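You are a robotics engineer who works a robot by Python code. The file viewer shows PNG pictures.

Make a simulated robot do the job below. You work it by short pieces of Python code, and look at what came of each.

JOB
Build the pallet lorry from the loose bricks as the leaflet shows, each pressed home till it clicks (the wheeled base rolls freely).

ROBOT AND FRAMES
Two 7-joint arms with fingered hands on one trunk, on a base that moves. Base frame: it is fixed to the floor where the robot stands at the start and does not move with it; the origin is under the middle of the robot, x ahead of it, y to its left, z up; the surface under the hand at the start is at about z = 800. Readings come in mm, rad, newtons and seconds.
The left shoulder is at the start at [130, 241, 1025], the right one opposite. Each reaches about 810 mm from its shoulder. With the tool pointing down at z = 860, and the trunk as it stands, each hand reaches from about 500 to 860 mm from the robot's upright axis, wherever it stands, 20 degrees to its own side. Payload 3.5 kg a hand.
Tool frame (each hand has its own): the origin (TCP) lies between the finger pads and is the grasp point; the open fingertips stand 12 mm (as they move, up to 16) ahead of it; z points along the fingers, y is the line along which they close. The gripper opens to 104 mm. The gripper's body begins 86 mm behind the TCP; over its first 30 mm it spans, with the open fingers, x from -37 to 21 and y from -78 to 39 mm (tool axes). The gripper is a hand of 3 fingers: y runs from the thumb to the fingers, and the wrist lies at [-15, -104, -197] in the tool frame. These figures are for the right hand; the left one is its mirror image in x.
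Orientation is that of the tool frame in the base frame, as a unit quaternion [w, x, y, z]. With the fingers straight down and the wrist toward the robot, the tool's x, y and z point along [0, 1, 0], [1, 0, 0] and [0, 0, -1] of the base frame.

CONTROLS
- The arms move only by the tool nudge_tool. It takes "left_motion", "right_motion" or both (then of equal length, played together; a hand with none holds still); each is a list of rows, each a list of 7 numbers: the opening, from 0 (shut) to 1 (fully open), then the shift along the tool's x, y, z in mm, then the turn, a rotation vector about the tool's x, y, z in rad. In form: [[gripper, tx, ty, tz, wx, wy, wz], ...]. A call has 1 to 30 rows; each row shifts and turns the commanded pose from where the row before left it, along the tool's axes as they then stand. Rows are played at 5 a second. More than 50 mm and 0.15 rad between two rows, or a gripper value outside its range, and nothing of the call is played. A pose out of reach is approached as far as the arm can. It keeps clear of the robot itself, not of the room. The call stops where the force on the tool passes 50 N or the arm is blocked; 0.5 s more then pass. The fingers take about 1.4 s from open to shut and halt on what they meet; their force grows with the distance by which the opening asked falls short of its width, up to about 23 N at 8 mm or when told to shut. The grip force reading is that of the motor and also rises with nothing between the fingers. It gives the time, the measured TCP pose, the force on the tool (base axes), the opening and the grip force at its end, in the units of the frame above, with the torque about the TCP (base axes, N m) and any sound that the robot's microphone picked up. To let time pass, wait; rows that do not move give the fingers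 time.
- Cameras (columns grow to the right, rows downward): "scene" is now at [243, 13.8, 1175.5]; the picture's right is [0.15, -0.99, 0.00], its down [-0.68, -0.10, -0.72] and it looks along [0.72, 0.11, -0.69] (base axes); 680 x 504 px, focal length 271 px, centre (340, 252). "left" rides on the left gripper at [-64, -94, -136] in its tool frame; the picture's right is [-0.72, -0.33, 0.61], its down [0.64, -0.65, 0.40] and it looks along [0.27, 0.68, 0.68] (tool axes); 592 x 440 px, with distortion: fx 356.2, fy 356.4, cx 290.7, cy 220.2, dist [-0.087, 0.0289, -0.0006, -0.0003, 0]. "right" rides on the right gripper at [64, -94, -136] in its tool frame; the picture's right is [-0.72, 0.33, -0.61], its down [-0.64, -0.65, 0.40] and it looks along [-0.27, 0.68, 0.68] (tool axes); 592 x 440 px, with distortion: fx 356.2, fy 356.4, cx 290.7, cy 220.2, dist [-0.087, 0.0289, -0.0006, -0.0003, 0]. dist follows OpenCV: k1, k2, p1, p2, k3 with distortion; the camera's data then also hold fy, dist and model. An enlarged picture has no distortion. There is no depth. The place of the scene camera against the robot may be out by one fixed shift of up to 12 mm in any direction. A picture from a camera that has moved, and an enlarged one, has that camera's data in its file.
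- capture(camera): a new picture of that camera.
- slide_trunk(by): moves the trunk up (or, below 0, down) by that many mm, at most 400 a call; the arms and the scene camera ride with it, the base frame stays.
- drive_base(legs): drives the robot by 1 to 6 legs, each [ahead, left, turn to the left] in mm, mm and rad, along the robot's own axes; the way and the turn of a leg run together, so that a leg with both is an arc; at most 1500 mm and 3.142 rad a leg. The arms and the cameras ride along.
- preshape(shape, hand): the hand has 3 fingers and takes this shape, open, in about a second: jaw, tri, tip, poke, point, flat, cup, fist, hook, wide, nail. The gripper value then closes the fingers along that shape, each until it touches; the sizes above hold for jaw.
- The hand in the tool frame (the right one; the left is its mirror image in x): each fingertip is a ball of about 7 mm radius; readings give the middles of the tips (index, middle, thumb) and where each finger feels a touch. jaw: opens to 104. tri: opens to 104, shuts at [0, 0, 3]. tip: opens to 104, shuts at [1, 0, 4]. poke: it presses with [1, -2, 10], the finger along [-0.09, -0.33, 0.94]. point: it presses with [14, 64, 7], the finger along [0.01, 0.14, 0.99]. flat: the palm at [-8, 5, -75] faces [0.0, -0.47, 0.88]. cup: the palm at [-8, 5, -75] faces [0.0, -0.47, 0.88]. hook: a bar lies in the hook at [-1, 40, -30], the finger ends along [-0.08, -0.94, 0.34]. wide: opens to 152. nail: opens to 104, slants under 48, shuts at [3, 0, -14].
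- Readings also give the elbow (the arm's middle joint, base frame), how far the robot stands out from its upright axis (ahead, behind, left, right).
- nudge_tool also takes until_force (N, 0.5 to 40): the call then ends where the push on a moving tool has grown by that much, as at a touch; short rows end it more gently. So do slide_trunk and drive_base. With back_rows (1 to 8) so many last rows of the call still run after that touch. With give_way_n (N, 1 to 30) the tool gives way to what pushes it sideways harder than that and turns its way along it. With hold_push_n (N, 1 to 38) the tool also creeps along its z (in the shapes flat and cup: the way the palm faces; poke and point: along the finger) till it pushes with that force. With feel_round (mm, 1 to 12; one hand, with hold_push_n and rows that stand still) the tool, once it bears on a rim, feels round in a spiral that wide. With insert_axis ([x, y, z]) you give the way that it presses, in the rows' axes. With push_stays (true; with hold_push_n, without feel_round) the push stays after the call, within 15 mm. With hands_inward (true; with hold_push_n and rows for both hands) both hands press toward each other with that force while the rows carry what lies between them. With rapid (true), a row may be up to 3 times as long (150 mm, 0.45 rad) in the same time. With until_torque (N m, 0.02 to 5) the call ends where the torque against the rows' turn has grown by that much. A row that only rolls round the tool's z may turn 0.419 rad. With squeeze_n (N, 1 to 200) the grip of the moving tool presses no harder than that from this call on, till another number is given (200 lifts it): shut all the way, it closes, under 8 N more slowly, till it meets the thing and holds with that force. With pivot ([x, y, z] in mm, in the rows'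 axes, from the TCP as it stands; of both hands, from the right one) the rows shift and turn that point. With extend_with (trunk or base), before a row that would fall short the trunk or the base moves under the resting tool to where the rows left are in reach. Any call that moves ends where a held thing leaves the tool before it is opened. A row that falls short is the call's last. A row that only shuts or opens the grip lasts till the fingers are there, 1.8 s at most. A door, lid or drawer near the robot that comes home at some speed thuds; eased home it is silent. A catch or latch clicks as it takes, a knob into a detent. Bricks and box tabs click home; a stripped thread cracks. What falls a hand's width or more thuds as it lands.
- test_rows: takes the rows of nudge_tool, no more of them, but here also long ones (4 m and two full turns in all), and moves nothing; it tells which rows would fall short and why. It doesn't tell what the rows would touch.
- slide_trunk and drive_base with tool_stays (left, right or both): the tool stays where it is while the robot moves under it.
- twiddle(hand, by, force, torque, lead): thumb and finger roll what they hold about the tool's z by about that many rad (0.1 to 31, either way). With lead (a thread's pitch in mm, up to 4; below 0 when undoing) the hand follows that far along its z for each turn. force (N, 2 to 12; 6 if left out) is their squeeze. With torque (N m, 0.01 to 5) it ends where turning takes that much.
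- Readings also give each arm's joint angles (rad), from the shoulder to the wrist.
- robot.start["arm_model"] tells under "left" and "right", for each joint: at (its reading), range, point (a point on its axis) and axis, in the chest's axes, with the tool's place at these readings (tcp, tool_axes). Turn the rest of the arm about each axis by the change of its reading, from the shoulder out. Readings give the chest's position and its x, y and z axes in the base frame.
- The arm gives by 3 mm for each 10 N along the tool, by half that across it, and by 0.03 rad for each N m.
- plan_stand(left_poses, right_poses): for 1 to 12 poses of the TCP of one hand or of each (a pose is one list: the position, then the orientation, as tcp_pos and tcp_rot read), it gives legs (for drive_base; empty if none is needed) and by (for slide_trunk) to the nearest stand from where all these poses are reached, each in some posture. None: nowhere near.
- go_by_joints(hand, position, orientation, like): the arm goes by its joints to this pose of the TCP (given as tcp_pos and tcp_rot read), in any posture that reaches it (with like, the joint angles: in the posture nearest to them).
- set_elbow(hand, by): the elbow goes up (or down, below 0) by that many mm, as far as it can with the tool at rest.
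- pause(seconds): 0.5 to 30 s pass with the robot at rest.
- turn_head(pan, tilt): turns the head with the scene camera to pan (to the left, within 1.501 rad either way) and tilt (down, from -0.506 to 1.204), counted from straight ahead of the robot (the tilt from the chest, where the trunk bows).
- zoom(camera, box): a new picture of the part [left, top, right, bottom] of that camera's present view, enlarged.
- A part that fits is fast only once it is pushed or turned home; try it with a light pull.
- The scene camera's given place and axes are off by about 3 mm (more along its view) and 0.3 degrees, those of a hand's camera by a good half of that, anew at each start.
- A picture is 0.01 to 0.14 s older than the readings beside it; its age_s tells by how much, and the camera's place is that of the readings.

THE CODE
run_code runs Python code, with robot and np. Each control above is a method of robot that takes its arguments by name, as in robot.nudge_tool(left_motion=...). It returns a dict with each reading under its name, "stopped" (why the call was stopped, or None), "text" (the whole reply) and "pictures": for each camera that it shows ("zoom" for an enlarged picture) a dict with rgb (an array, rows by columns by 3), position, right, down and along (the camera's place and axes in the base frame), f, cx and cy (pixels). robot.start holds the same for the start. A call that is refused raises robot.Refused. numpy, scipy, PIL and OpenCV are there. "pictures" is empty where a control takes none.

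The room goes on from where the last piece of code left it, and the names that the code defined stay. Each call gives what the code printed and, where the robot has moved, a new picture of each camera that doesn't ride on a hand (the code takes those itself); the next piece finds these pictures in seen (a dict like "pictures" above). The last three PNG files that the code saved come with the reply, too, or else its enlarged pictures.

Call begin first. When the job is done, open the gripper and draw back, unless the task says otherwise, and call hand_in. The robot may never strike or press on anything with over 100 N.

Request:
begin()

```text
The code runs in /workdir/runs/start0.
t: 0.0
left_tcp_pos: [484.7, 235.7, 1089.5]
left_tcp_rot: [0.0, 0.707, 0.708, 0.0]
left_ft_force: [-0.5, 0.6, -0.7]
left_wrist_torque: [0.02, -0.04, -0.01]
left_grip_width: 103.4
left_grip_force: 0.0
left_shape: jaw
left_fingertips: [[-6.0, 58.3, 2.6], [10.9, 59.2, 3.6], [0.6, -59.0, 2.3]]
left_joint angles: [2.173, 0.866, -0.913, 2.005, 1.513, -2.011, 1.051]
left_elbow: [329.1, 453.7, 1104.1]
right_tcp_pos: [501.4, -197.6, 1117.4]
right_tcp_rot: [0.0, 0.707, 0.707, -0.001]
right_ft_force: [0.3, 0.0, 0.5]
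right_wrist_torque: [-0.03, 0.01, 0.0]
right_grip_width: 103.7
right_grip_force: 0.1
right_shape: jaw
right_fingertips: [[6.1, 57.8, 3.3], [-11.2, 58.5, 3.6], [0.8, -59.2, 2.9]]
right_joint angles: [2.279, 0.717, -0.998, 1.854, 1.492, -2.011, 1.065]
right_elbow: [347.0, -420.3, 1130.1]
trunk travel left (down, up): [-125.0, 629.0]
robot x, y, heading: [1.7, 5.3, -0.005]
stands out: [577.0, 240.0, 530.0, 495.0]
chest position: [111.5, 0.2, 1031.7]
chest axes: [[0.9513, 0.0, -0.3082], [0.0, 1.0, 0.0], [0.3082, 0.0, 0.9513]]
head pan, tilt: [0.152, 0.761]
at 0 s; pictures: scene
```

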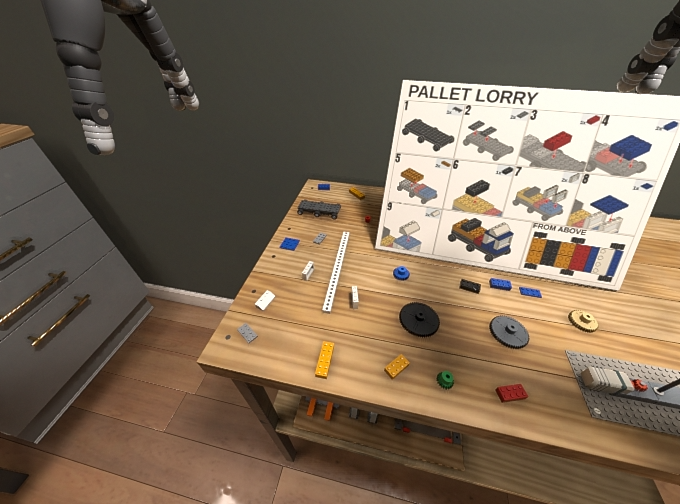

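```python
from PIL import Image
import os
print(os.getcwd())
print(robot.start.keys())
def save(p,name):
    Image.fromarray(np.asarray(p['rgb']).astype(np.uint8)).save(name)
r=robot.zoom(camera='scene',box=[370,70,680,300])
print(r['text'])
print(r['pictures']['zoom'].keys(), r['pictures']['zoom']['rgb'].shape)
save(r['pictures']['zoom'],'leaf.png')
r=robot.zoom(camera='scene',box=[200,170,440,390])
save(r['pictures']['zoom'],'b1.png')
r=robot.zoom(camera='scene',box=[380,250,680,450])
save(r['pictures']['zoom'],'b2.png')
print(robot.start['arm_model'])
```

```text
/workdir/runs/start0
dict_keys(['stopped', 'text', 't', 'left_tcp_pos', 'left_tcp_rot', 'left_ft_force', 'left_wrist_torque', 'left_grip_width', 'left_grip_force', 'left_shape', 'left_fingertips', 'left_joint angles', 'left_elbow', 'right_tcp_pos', 'right_tcp_rot', 'right_ft_force', 'right_wrist_torque', 'right_grip_width', 'right_grip_force', 'right_shape', 'right_fingertips', 'right_joint angles', 'right_elbow', 'trunk travel left (down, up)', 'robot x, y, heading', 'stands out', 'chest position', 'chest axes', 'head pan, tilt', 'pictures', 'arm_model'])
2.19 times; it has an f, cx and cy of its own
dict_keys(['position', 'right', 'down', 'along', 'f', 'cx', 'cy', 'age_s', 'rgb']) (504, 680, 3)
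{'left': {'at': [2.17328, 0.86533, -0.91228, 2.00486, 1.51303, -2.0101, 1.05121], 'range': [[-1.15192, 2.96706], [-0.40143, 2.56563], [-2.56563, 2.56563], [0.03491, 2.51327], [-2.86234, 2.86234], [-2.00713, 2.00713], [-3.00197, 3.00197]], 'point': [[20.0, 173.5, 0.0], [20.0, 240.5, 0.0], [68.3, 309.4, 33.2], [185.4, 455.4, 135.1], [193.2, 399.1, 209.5], [176.3, 250.4, 325.4], [221.3, 250.4, 293.8]], 'axis': [[0.0, -1.0, 0.0], [-0.5667, 0.0, 0.8239], [-0.5342, -0.7614, -0.3674], [0.8321, -0.3967, -0.3876], [0.0891, 0.7854, -0.6126], [-0.4985, -0.4973, -0.7101], [-0.8183, -0.0004, 0.5747]], 'slides': [False, False, False, False, False, False, False], 'tcp': [336.4, 235.4, 169.9], 'tool_axes': [[-0.0008, 1.0, -0.0005], [0.9515, 0.0009, 0.3077], [0.3077, -0.0003, -0.9515]]}, 'right': {'at': [2.28027, 0.71663, -0.99815, 1.85319, 1.49313, -2.00992, 1.0643], 'range': [[-1.15192, 2.96706], [-0.40143, 2.56563], [-2.56563, 2.56563], [0.03491, 2.51327], [-2.86234, 2.86234], [-2.00713, 2.00713], [-3.00197, 3.00197]], 'point': [[20.0, -173.5, 0.0], [20.0, -240.5, 0.0], [71.8, -300.0, 44.4], [194.5, -420.4, 170.3], [202.2, -362.9, 243.7], [184.0, -213.0, 358.0], [229.0, -213.0, 326.4]], 'axis': [[0.0, -1.0, 0.0], [0.6514, 0.0, -0.7588], [0.5721, -0.6568, 0.4912], [-0.8175, -0.4086, 0.4059], [-0.0962, 0.7917, 0.6033], [0.5026, -0.4845, 0.716], [0.8185, 0.0001, -0.5745]], 'slides': [False, False, False, False, False, False, False], 'tcp': [344.1, -197.9, 202.4], 'tool_axes': [[-0.0005, 1.0, -0.0004], [0.9514, 0.0006, 0.3079], [0.3079, -0.0003, -0.9514]]}}
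at 0 s; pictures: leaf.png, b1.png, b2.png
```

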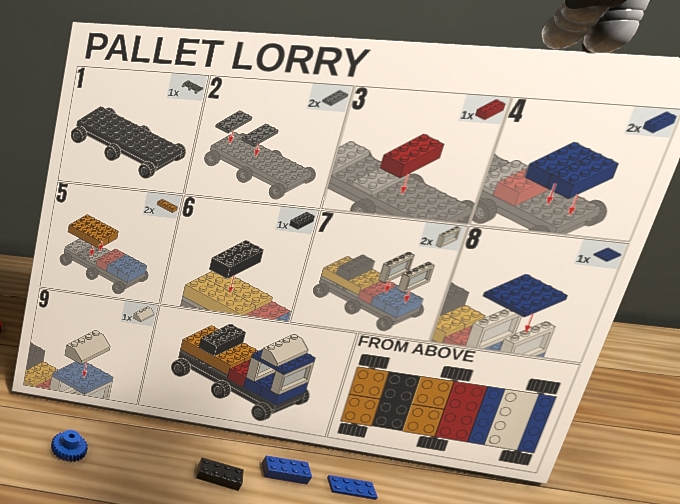

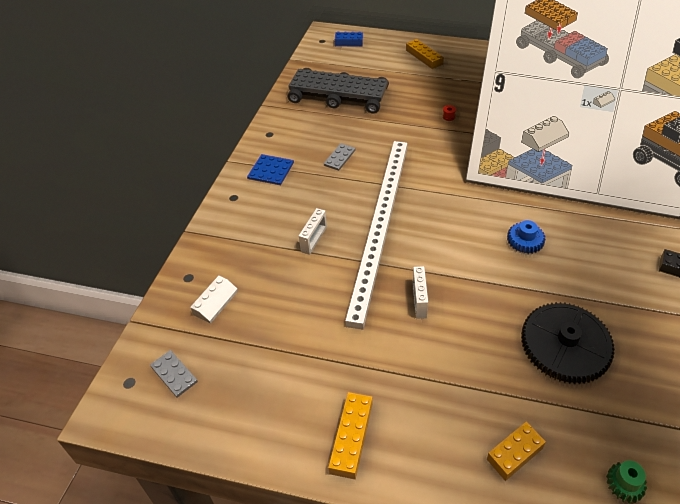

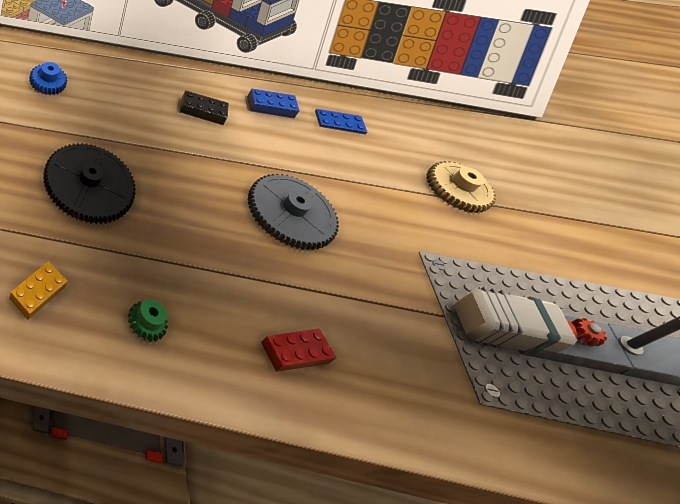

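```python
def zoom(box,name,cam='scene'):
    r=robot.zoom(camera=cam,box=box)
    save(r['pictures']['zoom'],name)
    return r['pictures']['zoom']
zoom([395,95,525,175],'p12.png')
zoom([510,100,600,175],'p3.png')
zoom([575,110,680,185],'p4.png')
```

```text
at 0 s; pictures: p12.png, p3.png, p4.png
```

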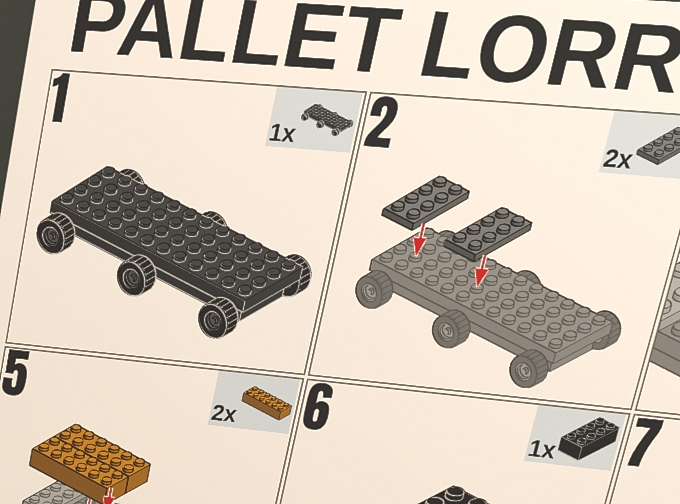

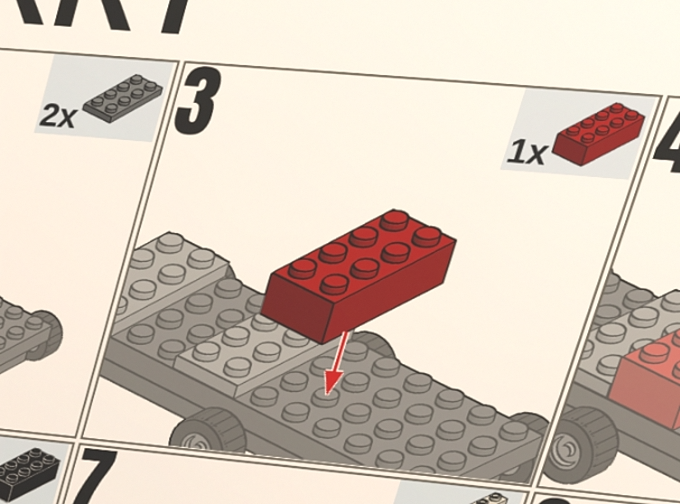

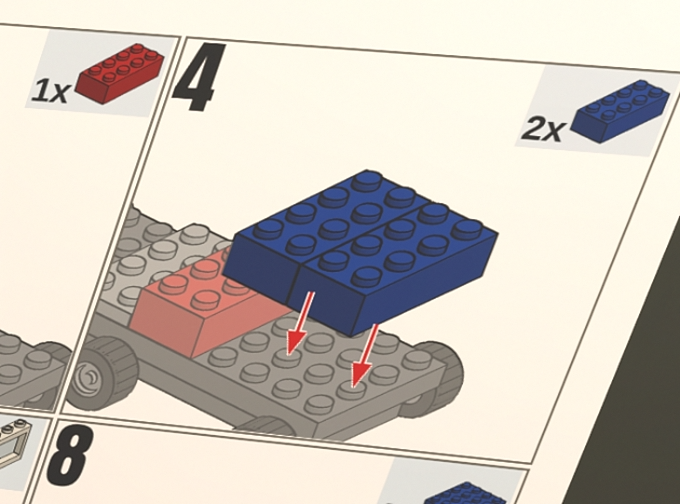

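```python
zoom([385,148,515,225],'p56.png')
zoom([500,160,590,230],'p7.png')
zoom([560,165,670,245],'p8.png')
```

```text
at 0 s; pictures: p56.png, p7.png, p8.png
```

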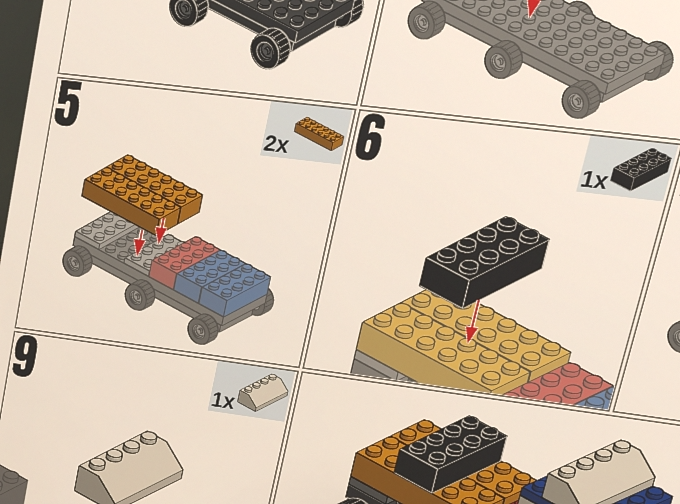

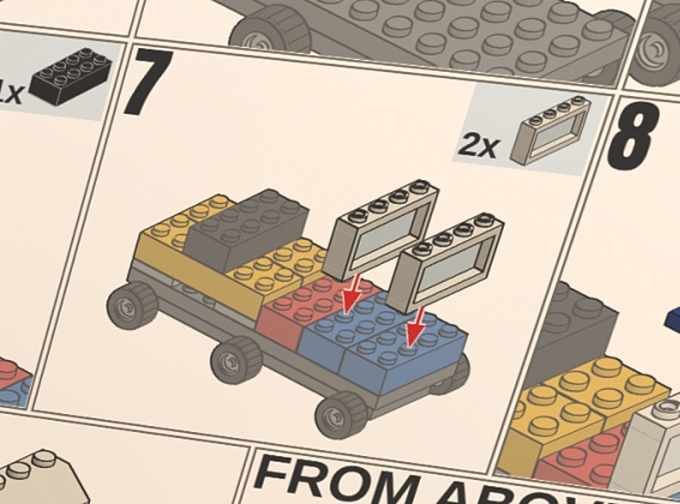

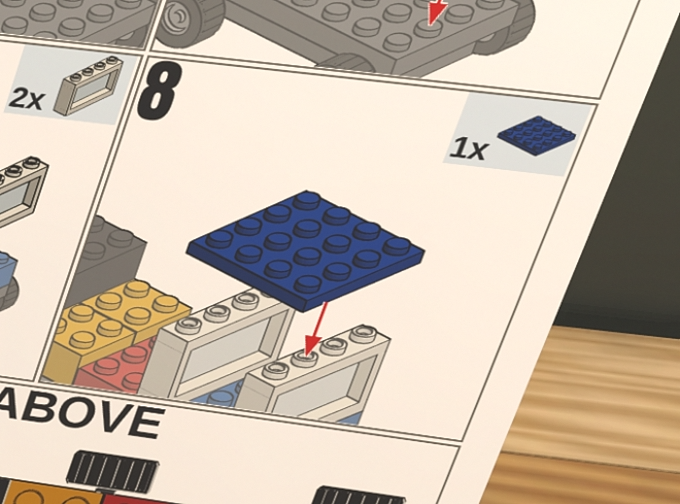

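```python
zoom([372,195,452,258],'p9.png')
zoom([435,205,525,272],'pF.png')
zoom([518,215,638,295],'pT.png')
```

```text
at 0 s; pictures: p9.png, pF.png, pT.png
```

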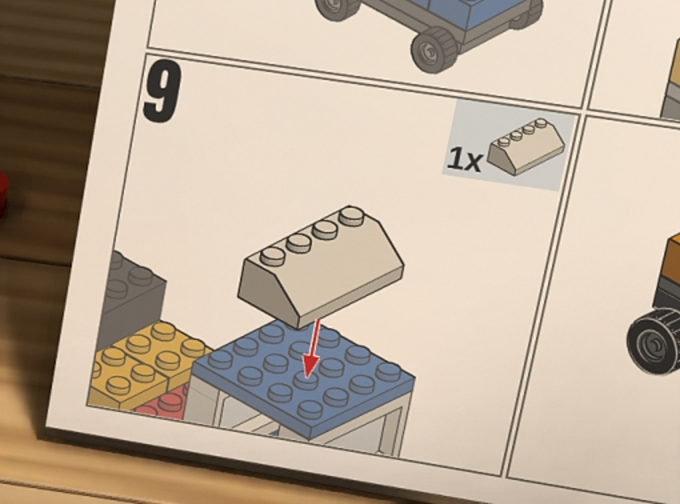

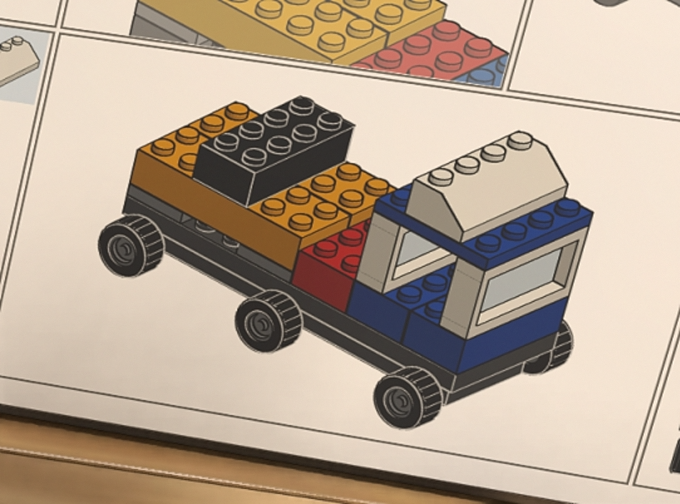

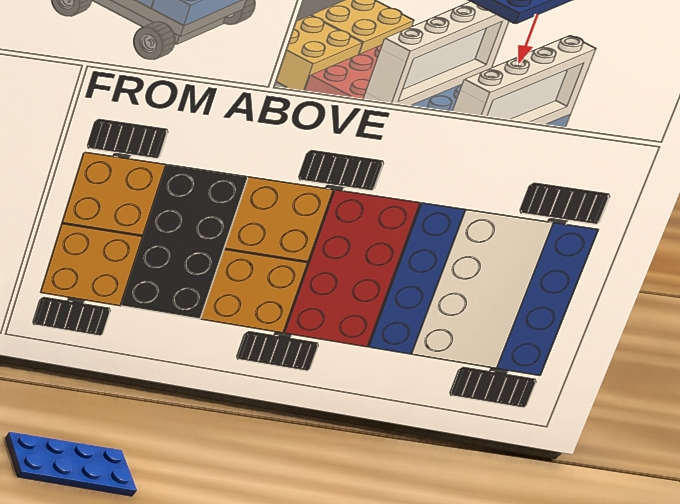

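```python
import cv2
from scipy.spatial.transform import Rotation as Rot
np.set_printoptions(precision=3,suppress=True,linewidth=160)
S=robot.start['pictures']['scene']
print({k:v for k,v in S.items() if k!='rgb'})
def ray(p,u,v):
    if 'dist' in p and p['dist'] is not None:
        K=np.array([[p['f'],0,p['cx']],[0,p.get('fy',p['f']),p['cy']],[0,0,1]])
        x,y=cv2.undistortPoints(np.array([[[u,v]]],float),K,np.array(p['dist'],float))[0,0]
    else:
        x=(u-p['cx'])/p['f'];y=(v-p['cy'])/p['f']
    d=np.array(p['along'])+x*np.array(p['right'])+y*np.array(p['down'])
    return np.array(p['position'],float),d/np.linalg.norm(d)
def onz(p,u,v,z):
    o,d=ray(p,u,v); return o+d*(z-o[2])/d[2]
for n,(u,v,z) in dict(base=(319,206,815),blue1=(324,186,810),or1=(357,191,810),grey1=(320,238,803),roof=(289,244,803),win1=(308,266,820),win2=(354,292,820),slope=(264,299,808),grey2=(247,333,803),or2=(325,358,810),red=(512,391,810),black=(470,284,810),blue2=(500,283,810),corner=(197,363,800),farcorner=(308,180,800),leafL=(376,247,800),leafR=(620,290,800),beamA=(346,233,805),beamB=(327,311,805)).items():
    print(n,onz(S,u,v,z))
zoom([290,170,380,236],'b1.png')
zoom([270,220,380,315],'b2.png')
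zoom([225,280,345,385],'b3.png')
```

```text
{'position': array([ 243. ,   13.8, 1175.5]), 'right': array([ 0.151, -0.989,  0.   ]), 'down': array([-0.681, -0.104, -0.725]), 'along': array([ 0.716,  0.11 , -0.689]), 'f': 271.2, 'cx': 340.0, 'cy': 252.0, 'age_s': 0.047}
base [765.189 143.497 815.   ]
blue1 [865.4   151.481 810.   ]
or1 [853.645  63.091 810.   ]
grey1 [666.158 121.128 803.   ]
roof [637.956 180.301 803.   ]
win1 [567.575 121.826 820.   ]
win2 [521.527  33.057 820.   ]
slope [493.767 180.018 808.   ]
grey2 [432.652 185.498 803.   ]
or2 [409.035  60.219 810.   ]
red [ 402.571 -182.921  810.   ]
black [ 577.241 -163.912  810.   ]
blue2 [ 587.502 -216.12   810.   ]
corner [379.313 237.847 800.   ]
farcorner [907.719 205.64  800.   ]
leafL [659.163   2.799 800.   ]
leafR [ 611.958 -425.832  800.   ]
beamA [688.392  68.895 805.   ]
beamB [488.411  72.537 805.   ]
at 0 s; pictures: b1.png, b2.png, b3.png
```

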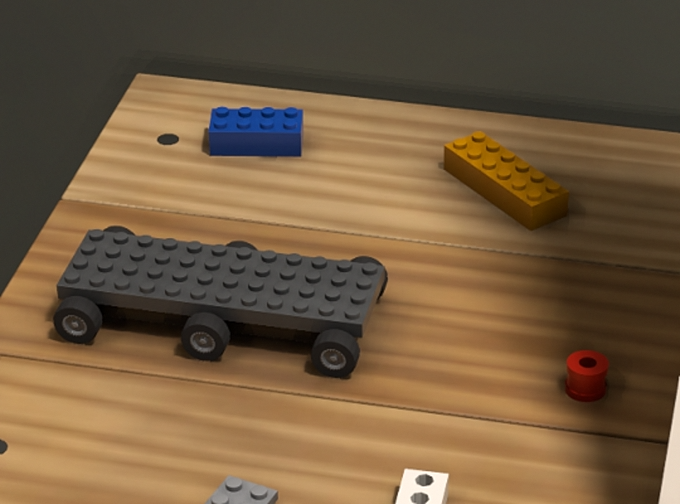

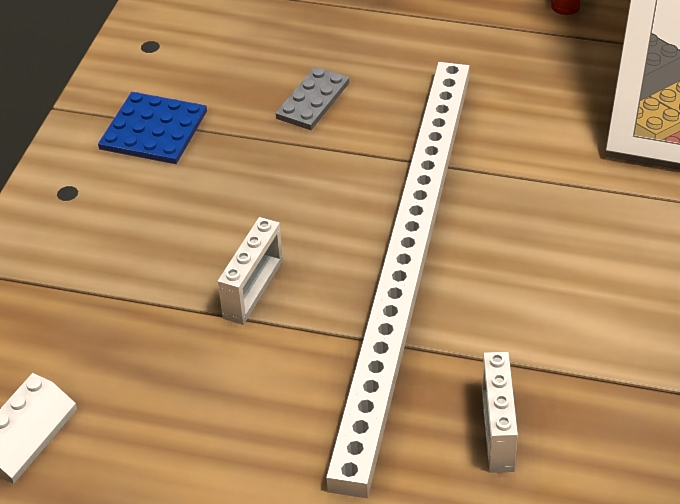

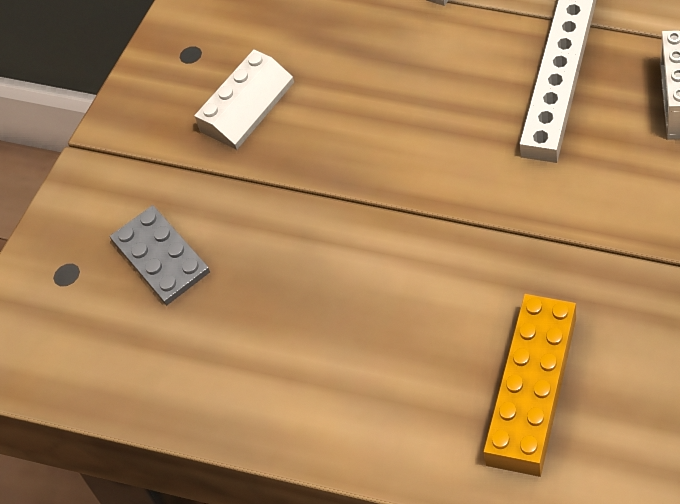

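```python
lib = r'''
import time, cv2, numpy as np
from PIL import Image, ImageDraw
from scipy.spatial.transform import Rotation as Rot
from scipy.optimize import least_squares
ST={'r':robot.start}
GR={'left':1.0,'right':1.0}
def upd(r):
    if 'left_tcp_pos' in r: ST['r']=r
    return r
def q2R(q): return Rot.from_quat([q[1],q[2],q[3],q[0]]).as_matrix()
def R2q(R):
    x,y,z,w=Rot.from_matrix(R).as_quat(); return [float(w),float(x),float(y),float(z)]
def pose(h,r=None):
    r=r or ST['r']; return np.array(r[h+'_tcp_pos'],float),q2R(r[h+'_tcp_rot'])
RD=np.array([[0,1,0],[1,0,0],[0,0,-1.]])
def Rz(deg): return Rot.from_euler('z',deg,degrees=True).as_matrix()
def Rx(deg): return Rot.from_euler('x',deg,degrees=True).as_matrix()
def Ry(deg): return Rot.from_euler('y',deg,degrees=True).as_matrix()
def down(yaw): return Rz(yaw)@RD
def yawof(R): return np.degrees(np.arctan2(R[1,1],R[0,1]))
def mkrows(p0,R0,p1,R1,g,step=40,ang=0.13,nmin=1):
    p1=np.array(p1,float)
    rv=Rot.from_matrix(R0.T@R1).as_rotvec()
    n=int(max(nmin,np.ceil(np.linalg.norm(p1-p0)/step),np.ceil(np.linalg.norm(rv)/ang)))
    rows=[];R=R0.copy();dR=Rot.from_rotvec(rv/n).as_matrix()
    for i in range(n):
        t=R.T@((p1-p0)/n)
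        rows.append([float(g)]+[float(a) for a in t]+[float(a) for a in rv/n]); R=R@dR
    return rows
def nudge(h,rows,**kw):
    r=upd(robot.nudge_tool(**{h+'_motion':rows},**kw)); GR[h]=rows[-1][0]
    if r['stopped']: print('STOPPED',r['stopped'])
    return r
def move(h,p,R=None,g=None,step=40,ang=0.13,nmin=1,**kw):
    p0,R0=pose(h)
    if R is None: R=R0
    if g is None: g=GR[h]
    rows=mkrows(p0,R0,p,R,g,step,ang,nmin)
    for i in range(0,len(rows),30):
        r=nudge(h,rows[i:i+30],**kw)
        if r['stopped']: break
    return r
def test(h,wps):
    p0,R0=pose(h);rows=[]
    for p,R in wps:
        rows+=mkrows(p0,R0,p,R,GR[h],step=400,ang=1.0);p0=np.array(p,float);R0=R
    return robot.test_rows(**{h+'_motion':rows})['text']
def show(h,r=None):
    r=r or ST['r'];p,R=pose(h,r)
    tilt=np.degrees(np.arccos(-R[2,2]))
    print(h,'t',r['t'],'p',p,'yaw %.2f tilt %.2f'%(yawof(R),tilt),'F',r[h+'_ft_force'],'w',r[h+'_grip_width'],'gf',r[h+'_grip_force'])
def save(p,name):
    a=p['rgb'] if isinstance(p,dict) else p
    Image.fromarray(np.asarray(a).astype(np.uint8)).save(name)
def cap(cam,name=None):
    r=robot.capture(camera=cam);p=r['pictures'][cam]
    if name: save(p,name)
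    return p
def zoom(box,name=None,cam='scene'):
    r=robot.zoom(camera=cam,box=[float(b) for b in box]);p=r['pictures']['zoom']
    if name: save(p,name)
    return p
'''
open('lib1.py','w').write(lib); exec(lib)
pl=cap('left','l.png');pr=cap('right','r.png')
print({k:v for k,v in pl.items() if k!='rgb'})
r=robot.capture(camera='left');print(r.keys());print(r['text'])
print(repr(robot.start['left_tcp_pos']),repr(robot.start['left_tcp_rot']))
```

```text
{'position': array([ 390. ,  172.6, 1224.9]), 'right': array([-0.326, -0.719, -0.614]), 'down': array([-0.653,  0.64 , -0.404]), 'along': array([ 0.683,  0.269, -0.678]), 'f': 356.2, 'cx': 290.7, 'cy': 220.2, 'fy': 356.4, 'dist': array([-0.087,  0.029, -0.001, -0.   ,  0.   ]), 'model': 'radial', 'age_s': 0.02}
dict_keys(['stopped', 'text', 'taken', 'pictures'])
taken
[484.7, 235.7, 1089.5] [0.0, 0.707, 0.708, 0.0]
at 0 s; pictures: l.png, r.png
```

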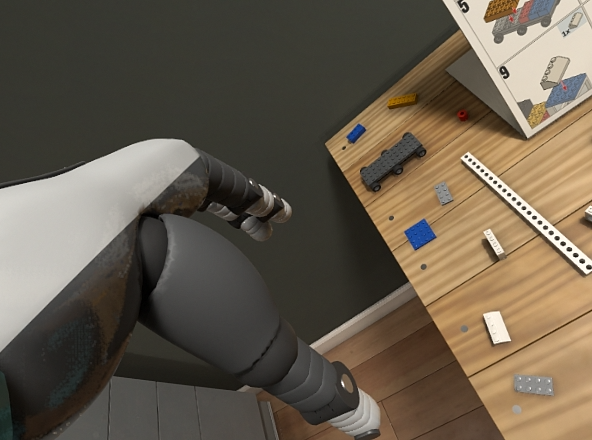

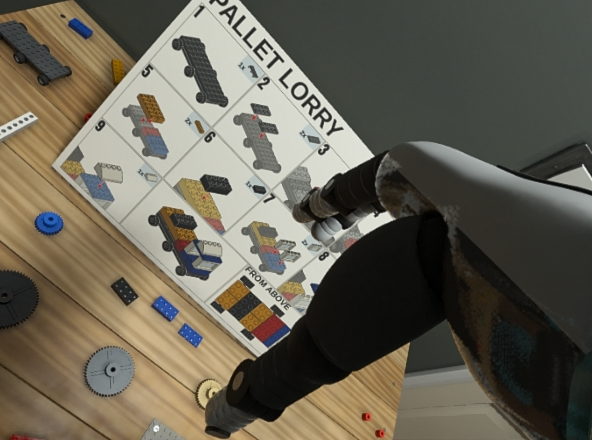

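```python
r=upd(robot.preshape(shape='nail',hand='left'))
print(r['text'])
r=upd(robot.turn_head(pan=0.75,tilt=0.35))
def proj(p,X):
    X=np.atleast_2d(X)-p['position']
    z=X@p['along'];x=X@p['right']/z;y=X@p['down']/z
    if p.get('dist') is not None:
        k1,k2,p1,p2,k3=-0.087,0.0289,-0.0006,-0.0003,0
        r2=x*x+y*y;c=1+k1*r2+k2*r2*r2
        x,y=x*c+2*p1*x*y+p2*(r2+2*x*x),y*c+p1*(r2+2*y*y)+2*p2*x*y
    return np.c_[p['cx']+p['f']*x,p['cy']+p.get('fy',p['f'])*y]
def zoomat(cam,X,half,name=None):
    p=cap(cam);u,v=proj(p,X)[0];H,W=p['rgb'].shape[:2]
    hw=half;hh=half*H/W
    u=min(max(u,hw),W-hw);v=min(max(v,hh),H-hh)
    return zoom([u-hw,v-hh,u+hw,v+hh],name,cam)
ims=[];ims2=[]
for g in [0.45,0.3,0.15,0.0]:
    r=nudge('left',[[g,0,0,0,0,0,0]]*2)
    print(g,r['left_grip_width'],r['left_fingertips'],r['left_grip_force'])
    ims.append(zoomat('scene',pose('left')[0]+[0,0,15],57)['rgb'])
    ims2.append(zoomat('left',pose('left')[0],100)['rgb'])
def grid(ims,name,nc=2,scale=1.0):
    rows=[np.hstack(ims[i:i+nc]+[np.zeros_like(ims[0])]*(nc-len(ims[i:i+nc]))) for i in range(0,len(ims),nc)]
    a=np.vstack(rows)
    if scale!=1: a=cv2.resize(a,None,fx=scale,fy=scale,interpolation=cv2.INTER_AREA)
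    save(a,name)
grid(ims,'g1.png',scale=0.75);grid(ims2,'g2.png',scale=0.85)
```

```text
t: 0.9
left_tcp_pos: [484.7, 235.6, 1089.6]
left_tcp_rot: [0.0, 0.707, 0.708, 0.0]
left_ft_force: [-0.1, -0.1, -0.2]
left_wrist_torque: [0.02, 0.01, 0.03]
left_grip_width: 98.7
left_grip_force: 0.1
left_shape: nail
left_fingertips: [[0.7, 57.5, 2.9], [9.0, -4.4, -42.2], [0.6, -59.0, 2.3]]
left_joint angles: [2.173, 0.866, -0.913, 2.005, 1.513, -2.011, 1.051]
left_elbow: [329.1, 453.7, 1104.1]
right_tcp_pos: [501.4, -197.7, 1117.4]
right_tcp_rot: [0.0, 0.707, 0.707, -0.001]
right_ft_force: [0.6, 0.5, 0.1]
right_wrist_torque: [-0.05, 0.01, 0.02]
right_grip_width: 103.7
right_grip_force: 0.0
right_shape: jaw
right_fingertips: [[6.1, 57.8, 3.3], [-11.2, 58.5, 3.6], [0.8, -59.2, 2.9]]
right_joint angles: [2.279, 0.717, -0.998, 1.854, 1.492, -2.011, 1.065]
right_elbow: [347.0, -420.3, 1130.1]
trunk travel left (down, up): [-125.0, 629.0]
robot x, y, heading: [1.7, 5.3, -0.005]
stands out: [577.0, 240.0, 530.0, 495.0]
chest position: [111.5, 0.2, 1031.7]
chest axes: [[0.9513, 0.0, -0.3083], [0.0, 1.0, 0.0], [0.3083, 0.0, 0.9513]]
head pan, tilt: [0.152, 0.761]
0.45 48.2 [[-1.1, 30.4, -14.8], [9.5, -4.3, -46.9], [-1.3, -30.8, -14.8]] 0.1
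0.3 31.6 [[-1.9, 23.3, -14.2], [9.5, -4.3, -46.9], [-2.4, -22.7, -15.1]] 0.0
0.15 16.0 [[-2.9, 14.3, -13.6], [8.8, -3.9, -48.3], [-3.5, -16.2, -14.7]] 0.2
0.0 0.0 [[-3.3, 2.9, -13.3], [8.3, -4.5, -48.7], [-2.1, -7.1, -14.7]] 23.4
at 9 s; pictures: scene, g1.png, g2.png
```

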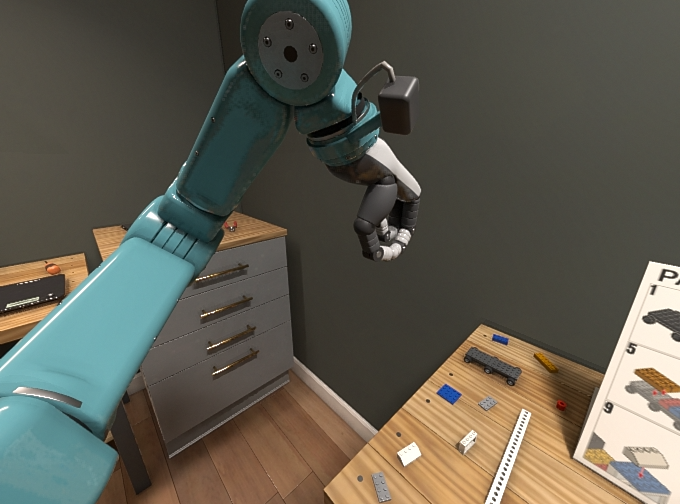

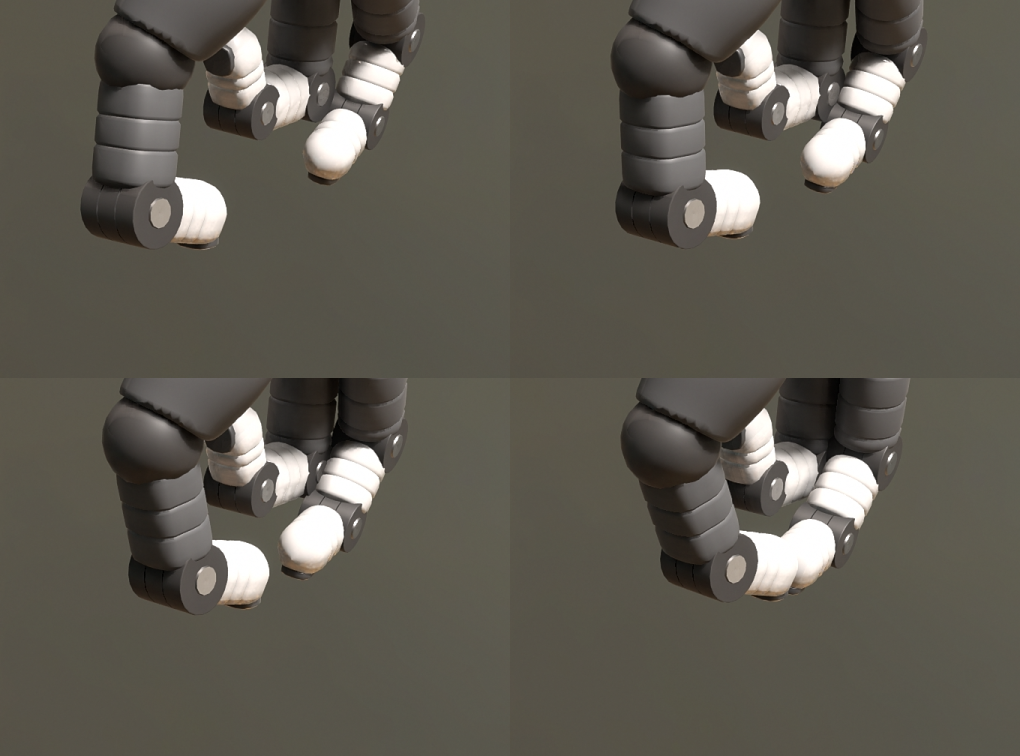

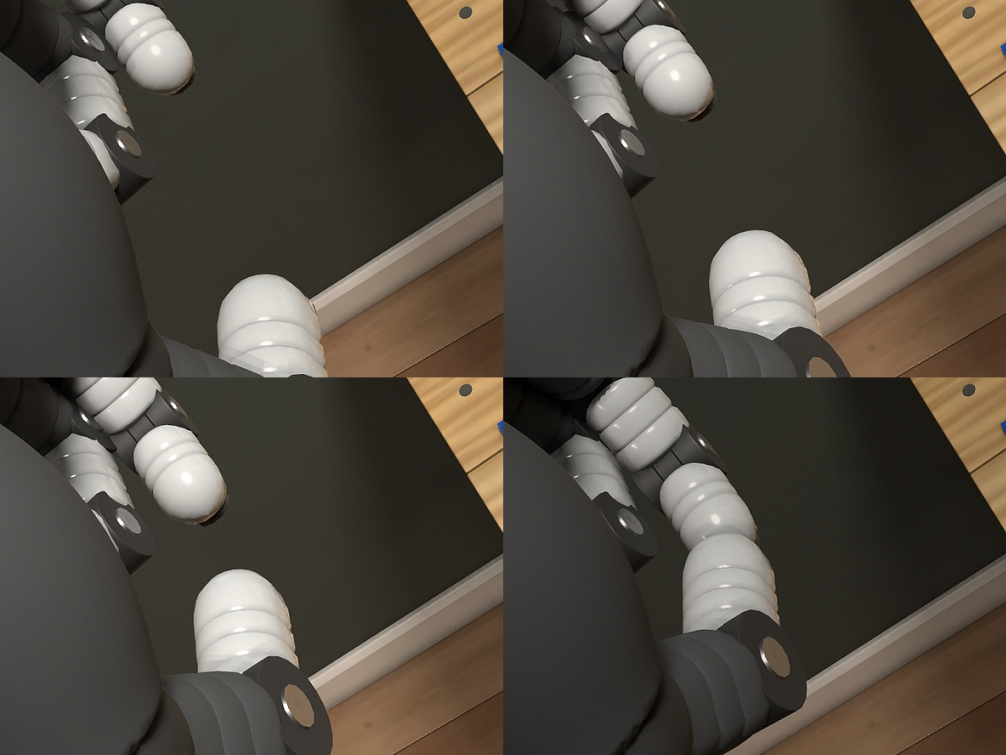

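```python
nudge('left',[[0.2,0,0,0,0,0,0]])
print(test('left',[([485,236,1150],down(-48))]))
r=move('left',[485,236,1150],down(-48));show('left')
r=upd(robot.turn_head(pan=0.75,tilt=0.05))
ims=[]
for g in [0.3,0.15]:
    r=nudge('left',[[g,0,0,0,0,0,0]]*2)
    print(g,r['left_grip_width'],r['left_fingertips'],r['left_grip_force'])
    ims.append(zoomat('scene',pose('left')[0]+[0,0,15],45)['rgb'])
for sh in ['tip','jaw']:
    upd(robot.preshape(shape=sh,hand='left'))
    r=nudge('left',[[0.16,0,0,0,0,0,0]]*2)
    print(sh,r['left_grip_width'],r['left_fingertips'],r['left_grip_force'])
    ims.append(zoomat('scene',pose('left')[0]+[0,0,15],45)['rgb'])
grid(ims,'g1.png')
```

```text
every row is in reach
left fingertips at the last pose, as now bent (base frame): [[494.0, 221.0, 1163.0], [488.0, 245.0, 1196.0], [469.0, 247.0, 1164.0]]
left t 11.6 p [ 485.4  234.8 1148. ] yaw -48.42 tilt 0.26 F [0.8, 1.3, 0.6] w 21.3 gf 0.1
0.3 31.8 [[-3.0, 23.0, -14.5], [9.4, -4.1, -46.4], [-1.8, -23.9, -14.6]] 0.1
0.15 15.8 [[-3.2, 14.9, -13.9], [9.4, -4.1, -46.4], [-1.3, -16.5, -14.7]] 0.0
tip 14.9 [[-0.5, 15.1, 4.3], [8.6, -2.9, -47.0], [-0.3, -15.2, 2.4]] 0.0
jaw 18.1 [[-6.0, 14.4, 3.8], [10.8, 14.1, 2.5], [0.5, -15.0, 2.3]] 0.1
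at 22 s; pictures: scene, g1.png
```

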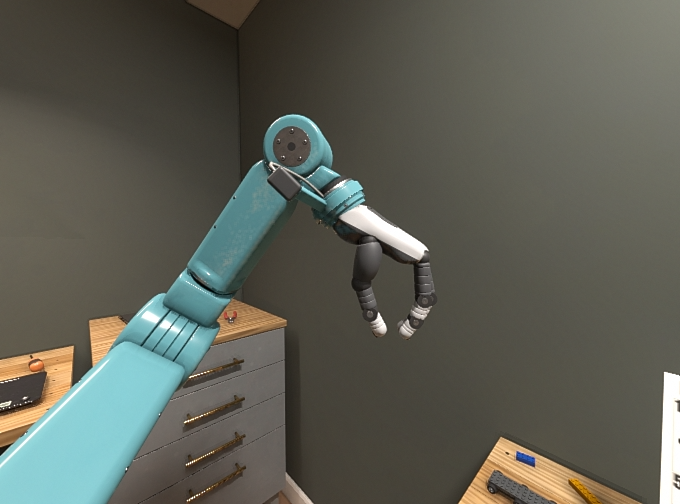

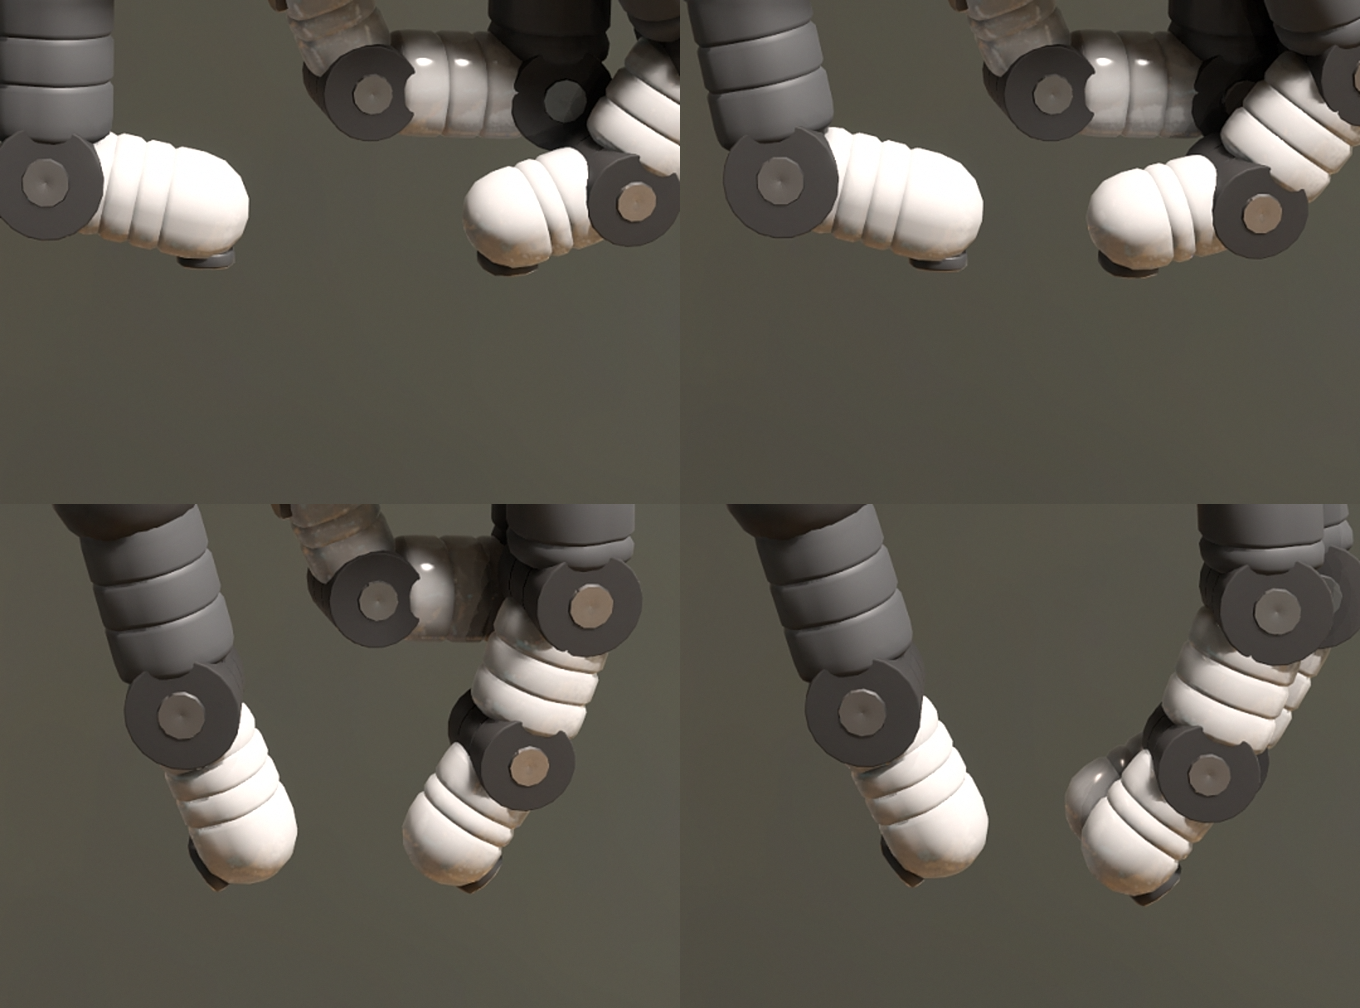

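```python
upd(robot.preshape(shape='nail',hand='left'))
nudge('left',[[0.45,0,0,0,0,0,0]])
upd(robot.turn_head(pan=0.25,tilt=0.62))
print(test('left',[([620,200,1000],down(-10)),([760,150,880],down(0))]))
r=move('left',[620,200,1000],down(-10));show('left')
r=move('left',[760,150,880],down(0));show('left')
print(r['left_joint angles'],r['left_elbow'],r['chest position'])
p=cap('left','l.png')
z=zoomat('left',[765,143,815],120,'z.png')
print({k:v for k,v in z.items() if k!='rgb'})
```

```text
every row is in reach
left fingertips at the last pose, as now bent (base frame): [[787.0, 151.0, 894.0], [753.0, 161.0, 927.0], [726.0, 151.0, 894.0]]
left t 27.9 p [ 616.7  201.3 1000.6] yaw -9.57 tilt 0.32 F [0.0, -0.4, -0.4] w 48.0 gf 0.0
left t 29.3 p [758.6 149.5 877. ] yaw -0.49 tilt 0.47 F [0.4, -0.9, -0.6] w 48.0 gf 0.0
[1.85, 0.333, -1.3, 1.03, 1.007, -1.272, 0.686] [421.6, 315.5, 1026.8] [111.0, -0.2, 1030.8]
{'position': array([ 664.8,   86.8, 1012.8]), 'right': array([-0.334, -0.714, -0.615]), 'down': array([-0.65 ,  0.647, -0.398]), 'along': array([ 0.682,  0.267, -0.681]), 'f': 844.9, 'cx': 102.3, 'cy': 21.5, 'age_s': 0.039}
at 29 s; pictures: scene, l.png, z.png
```

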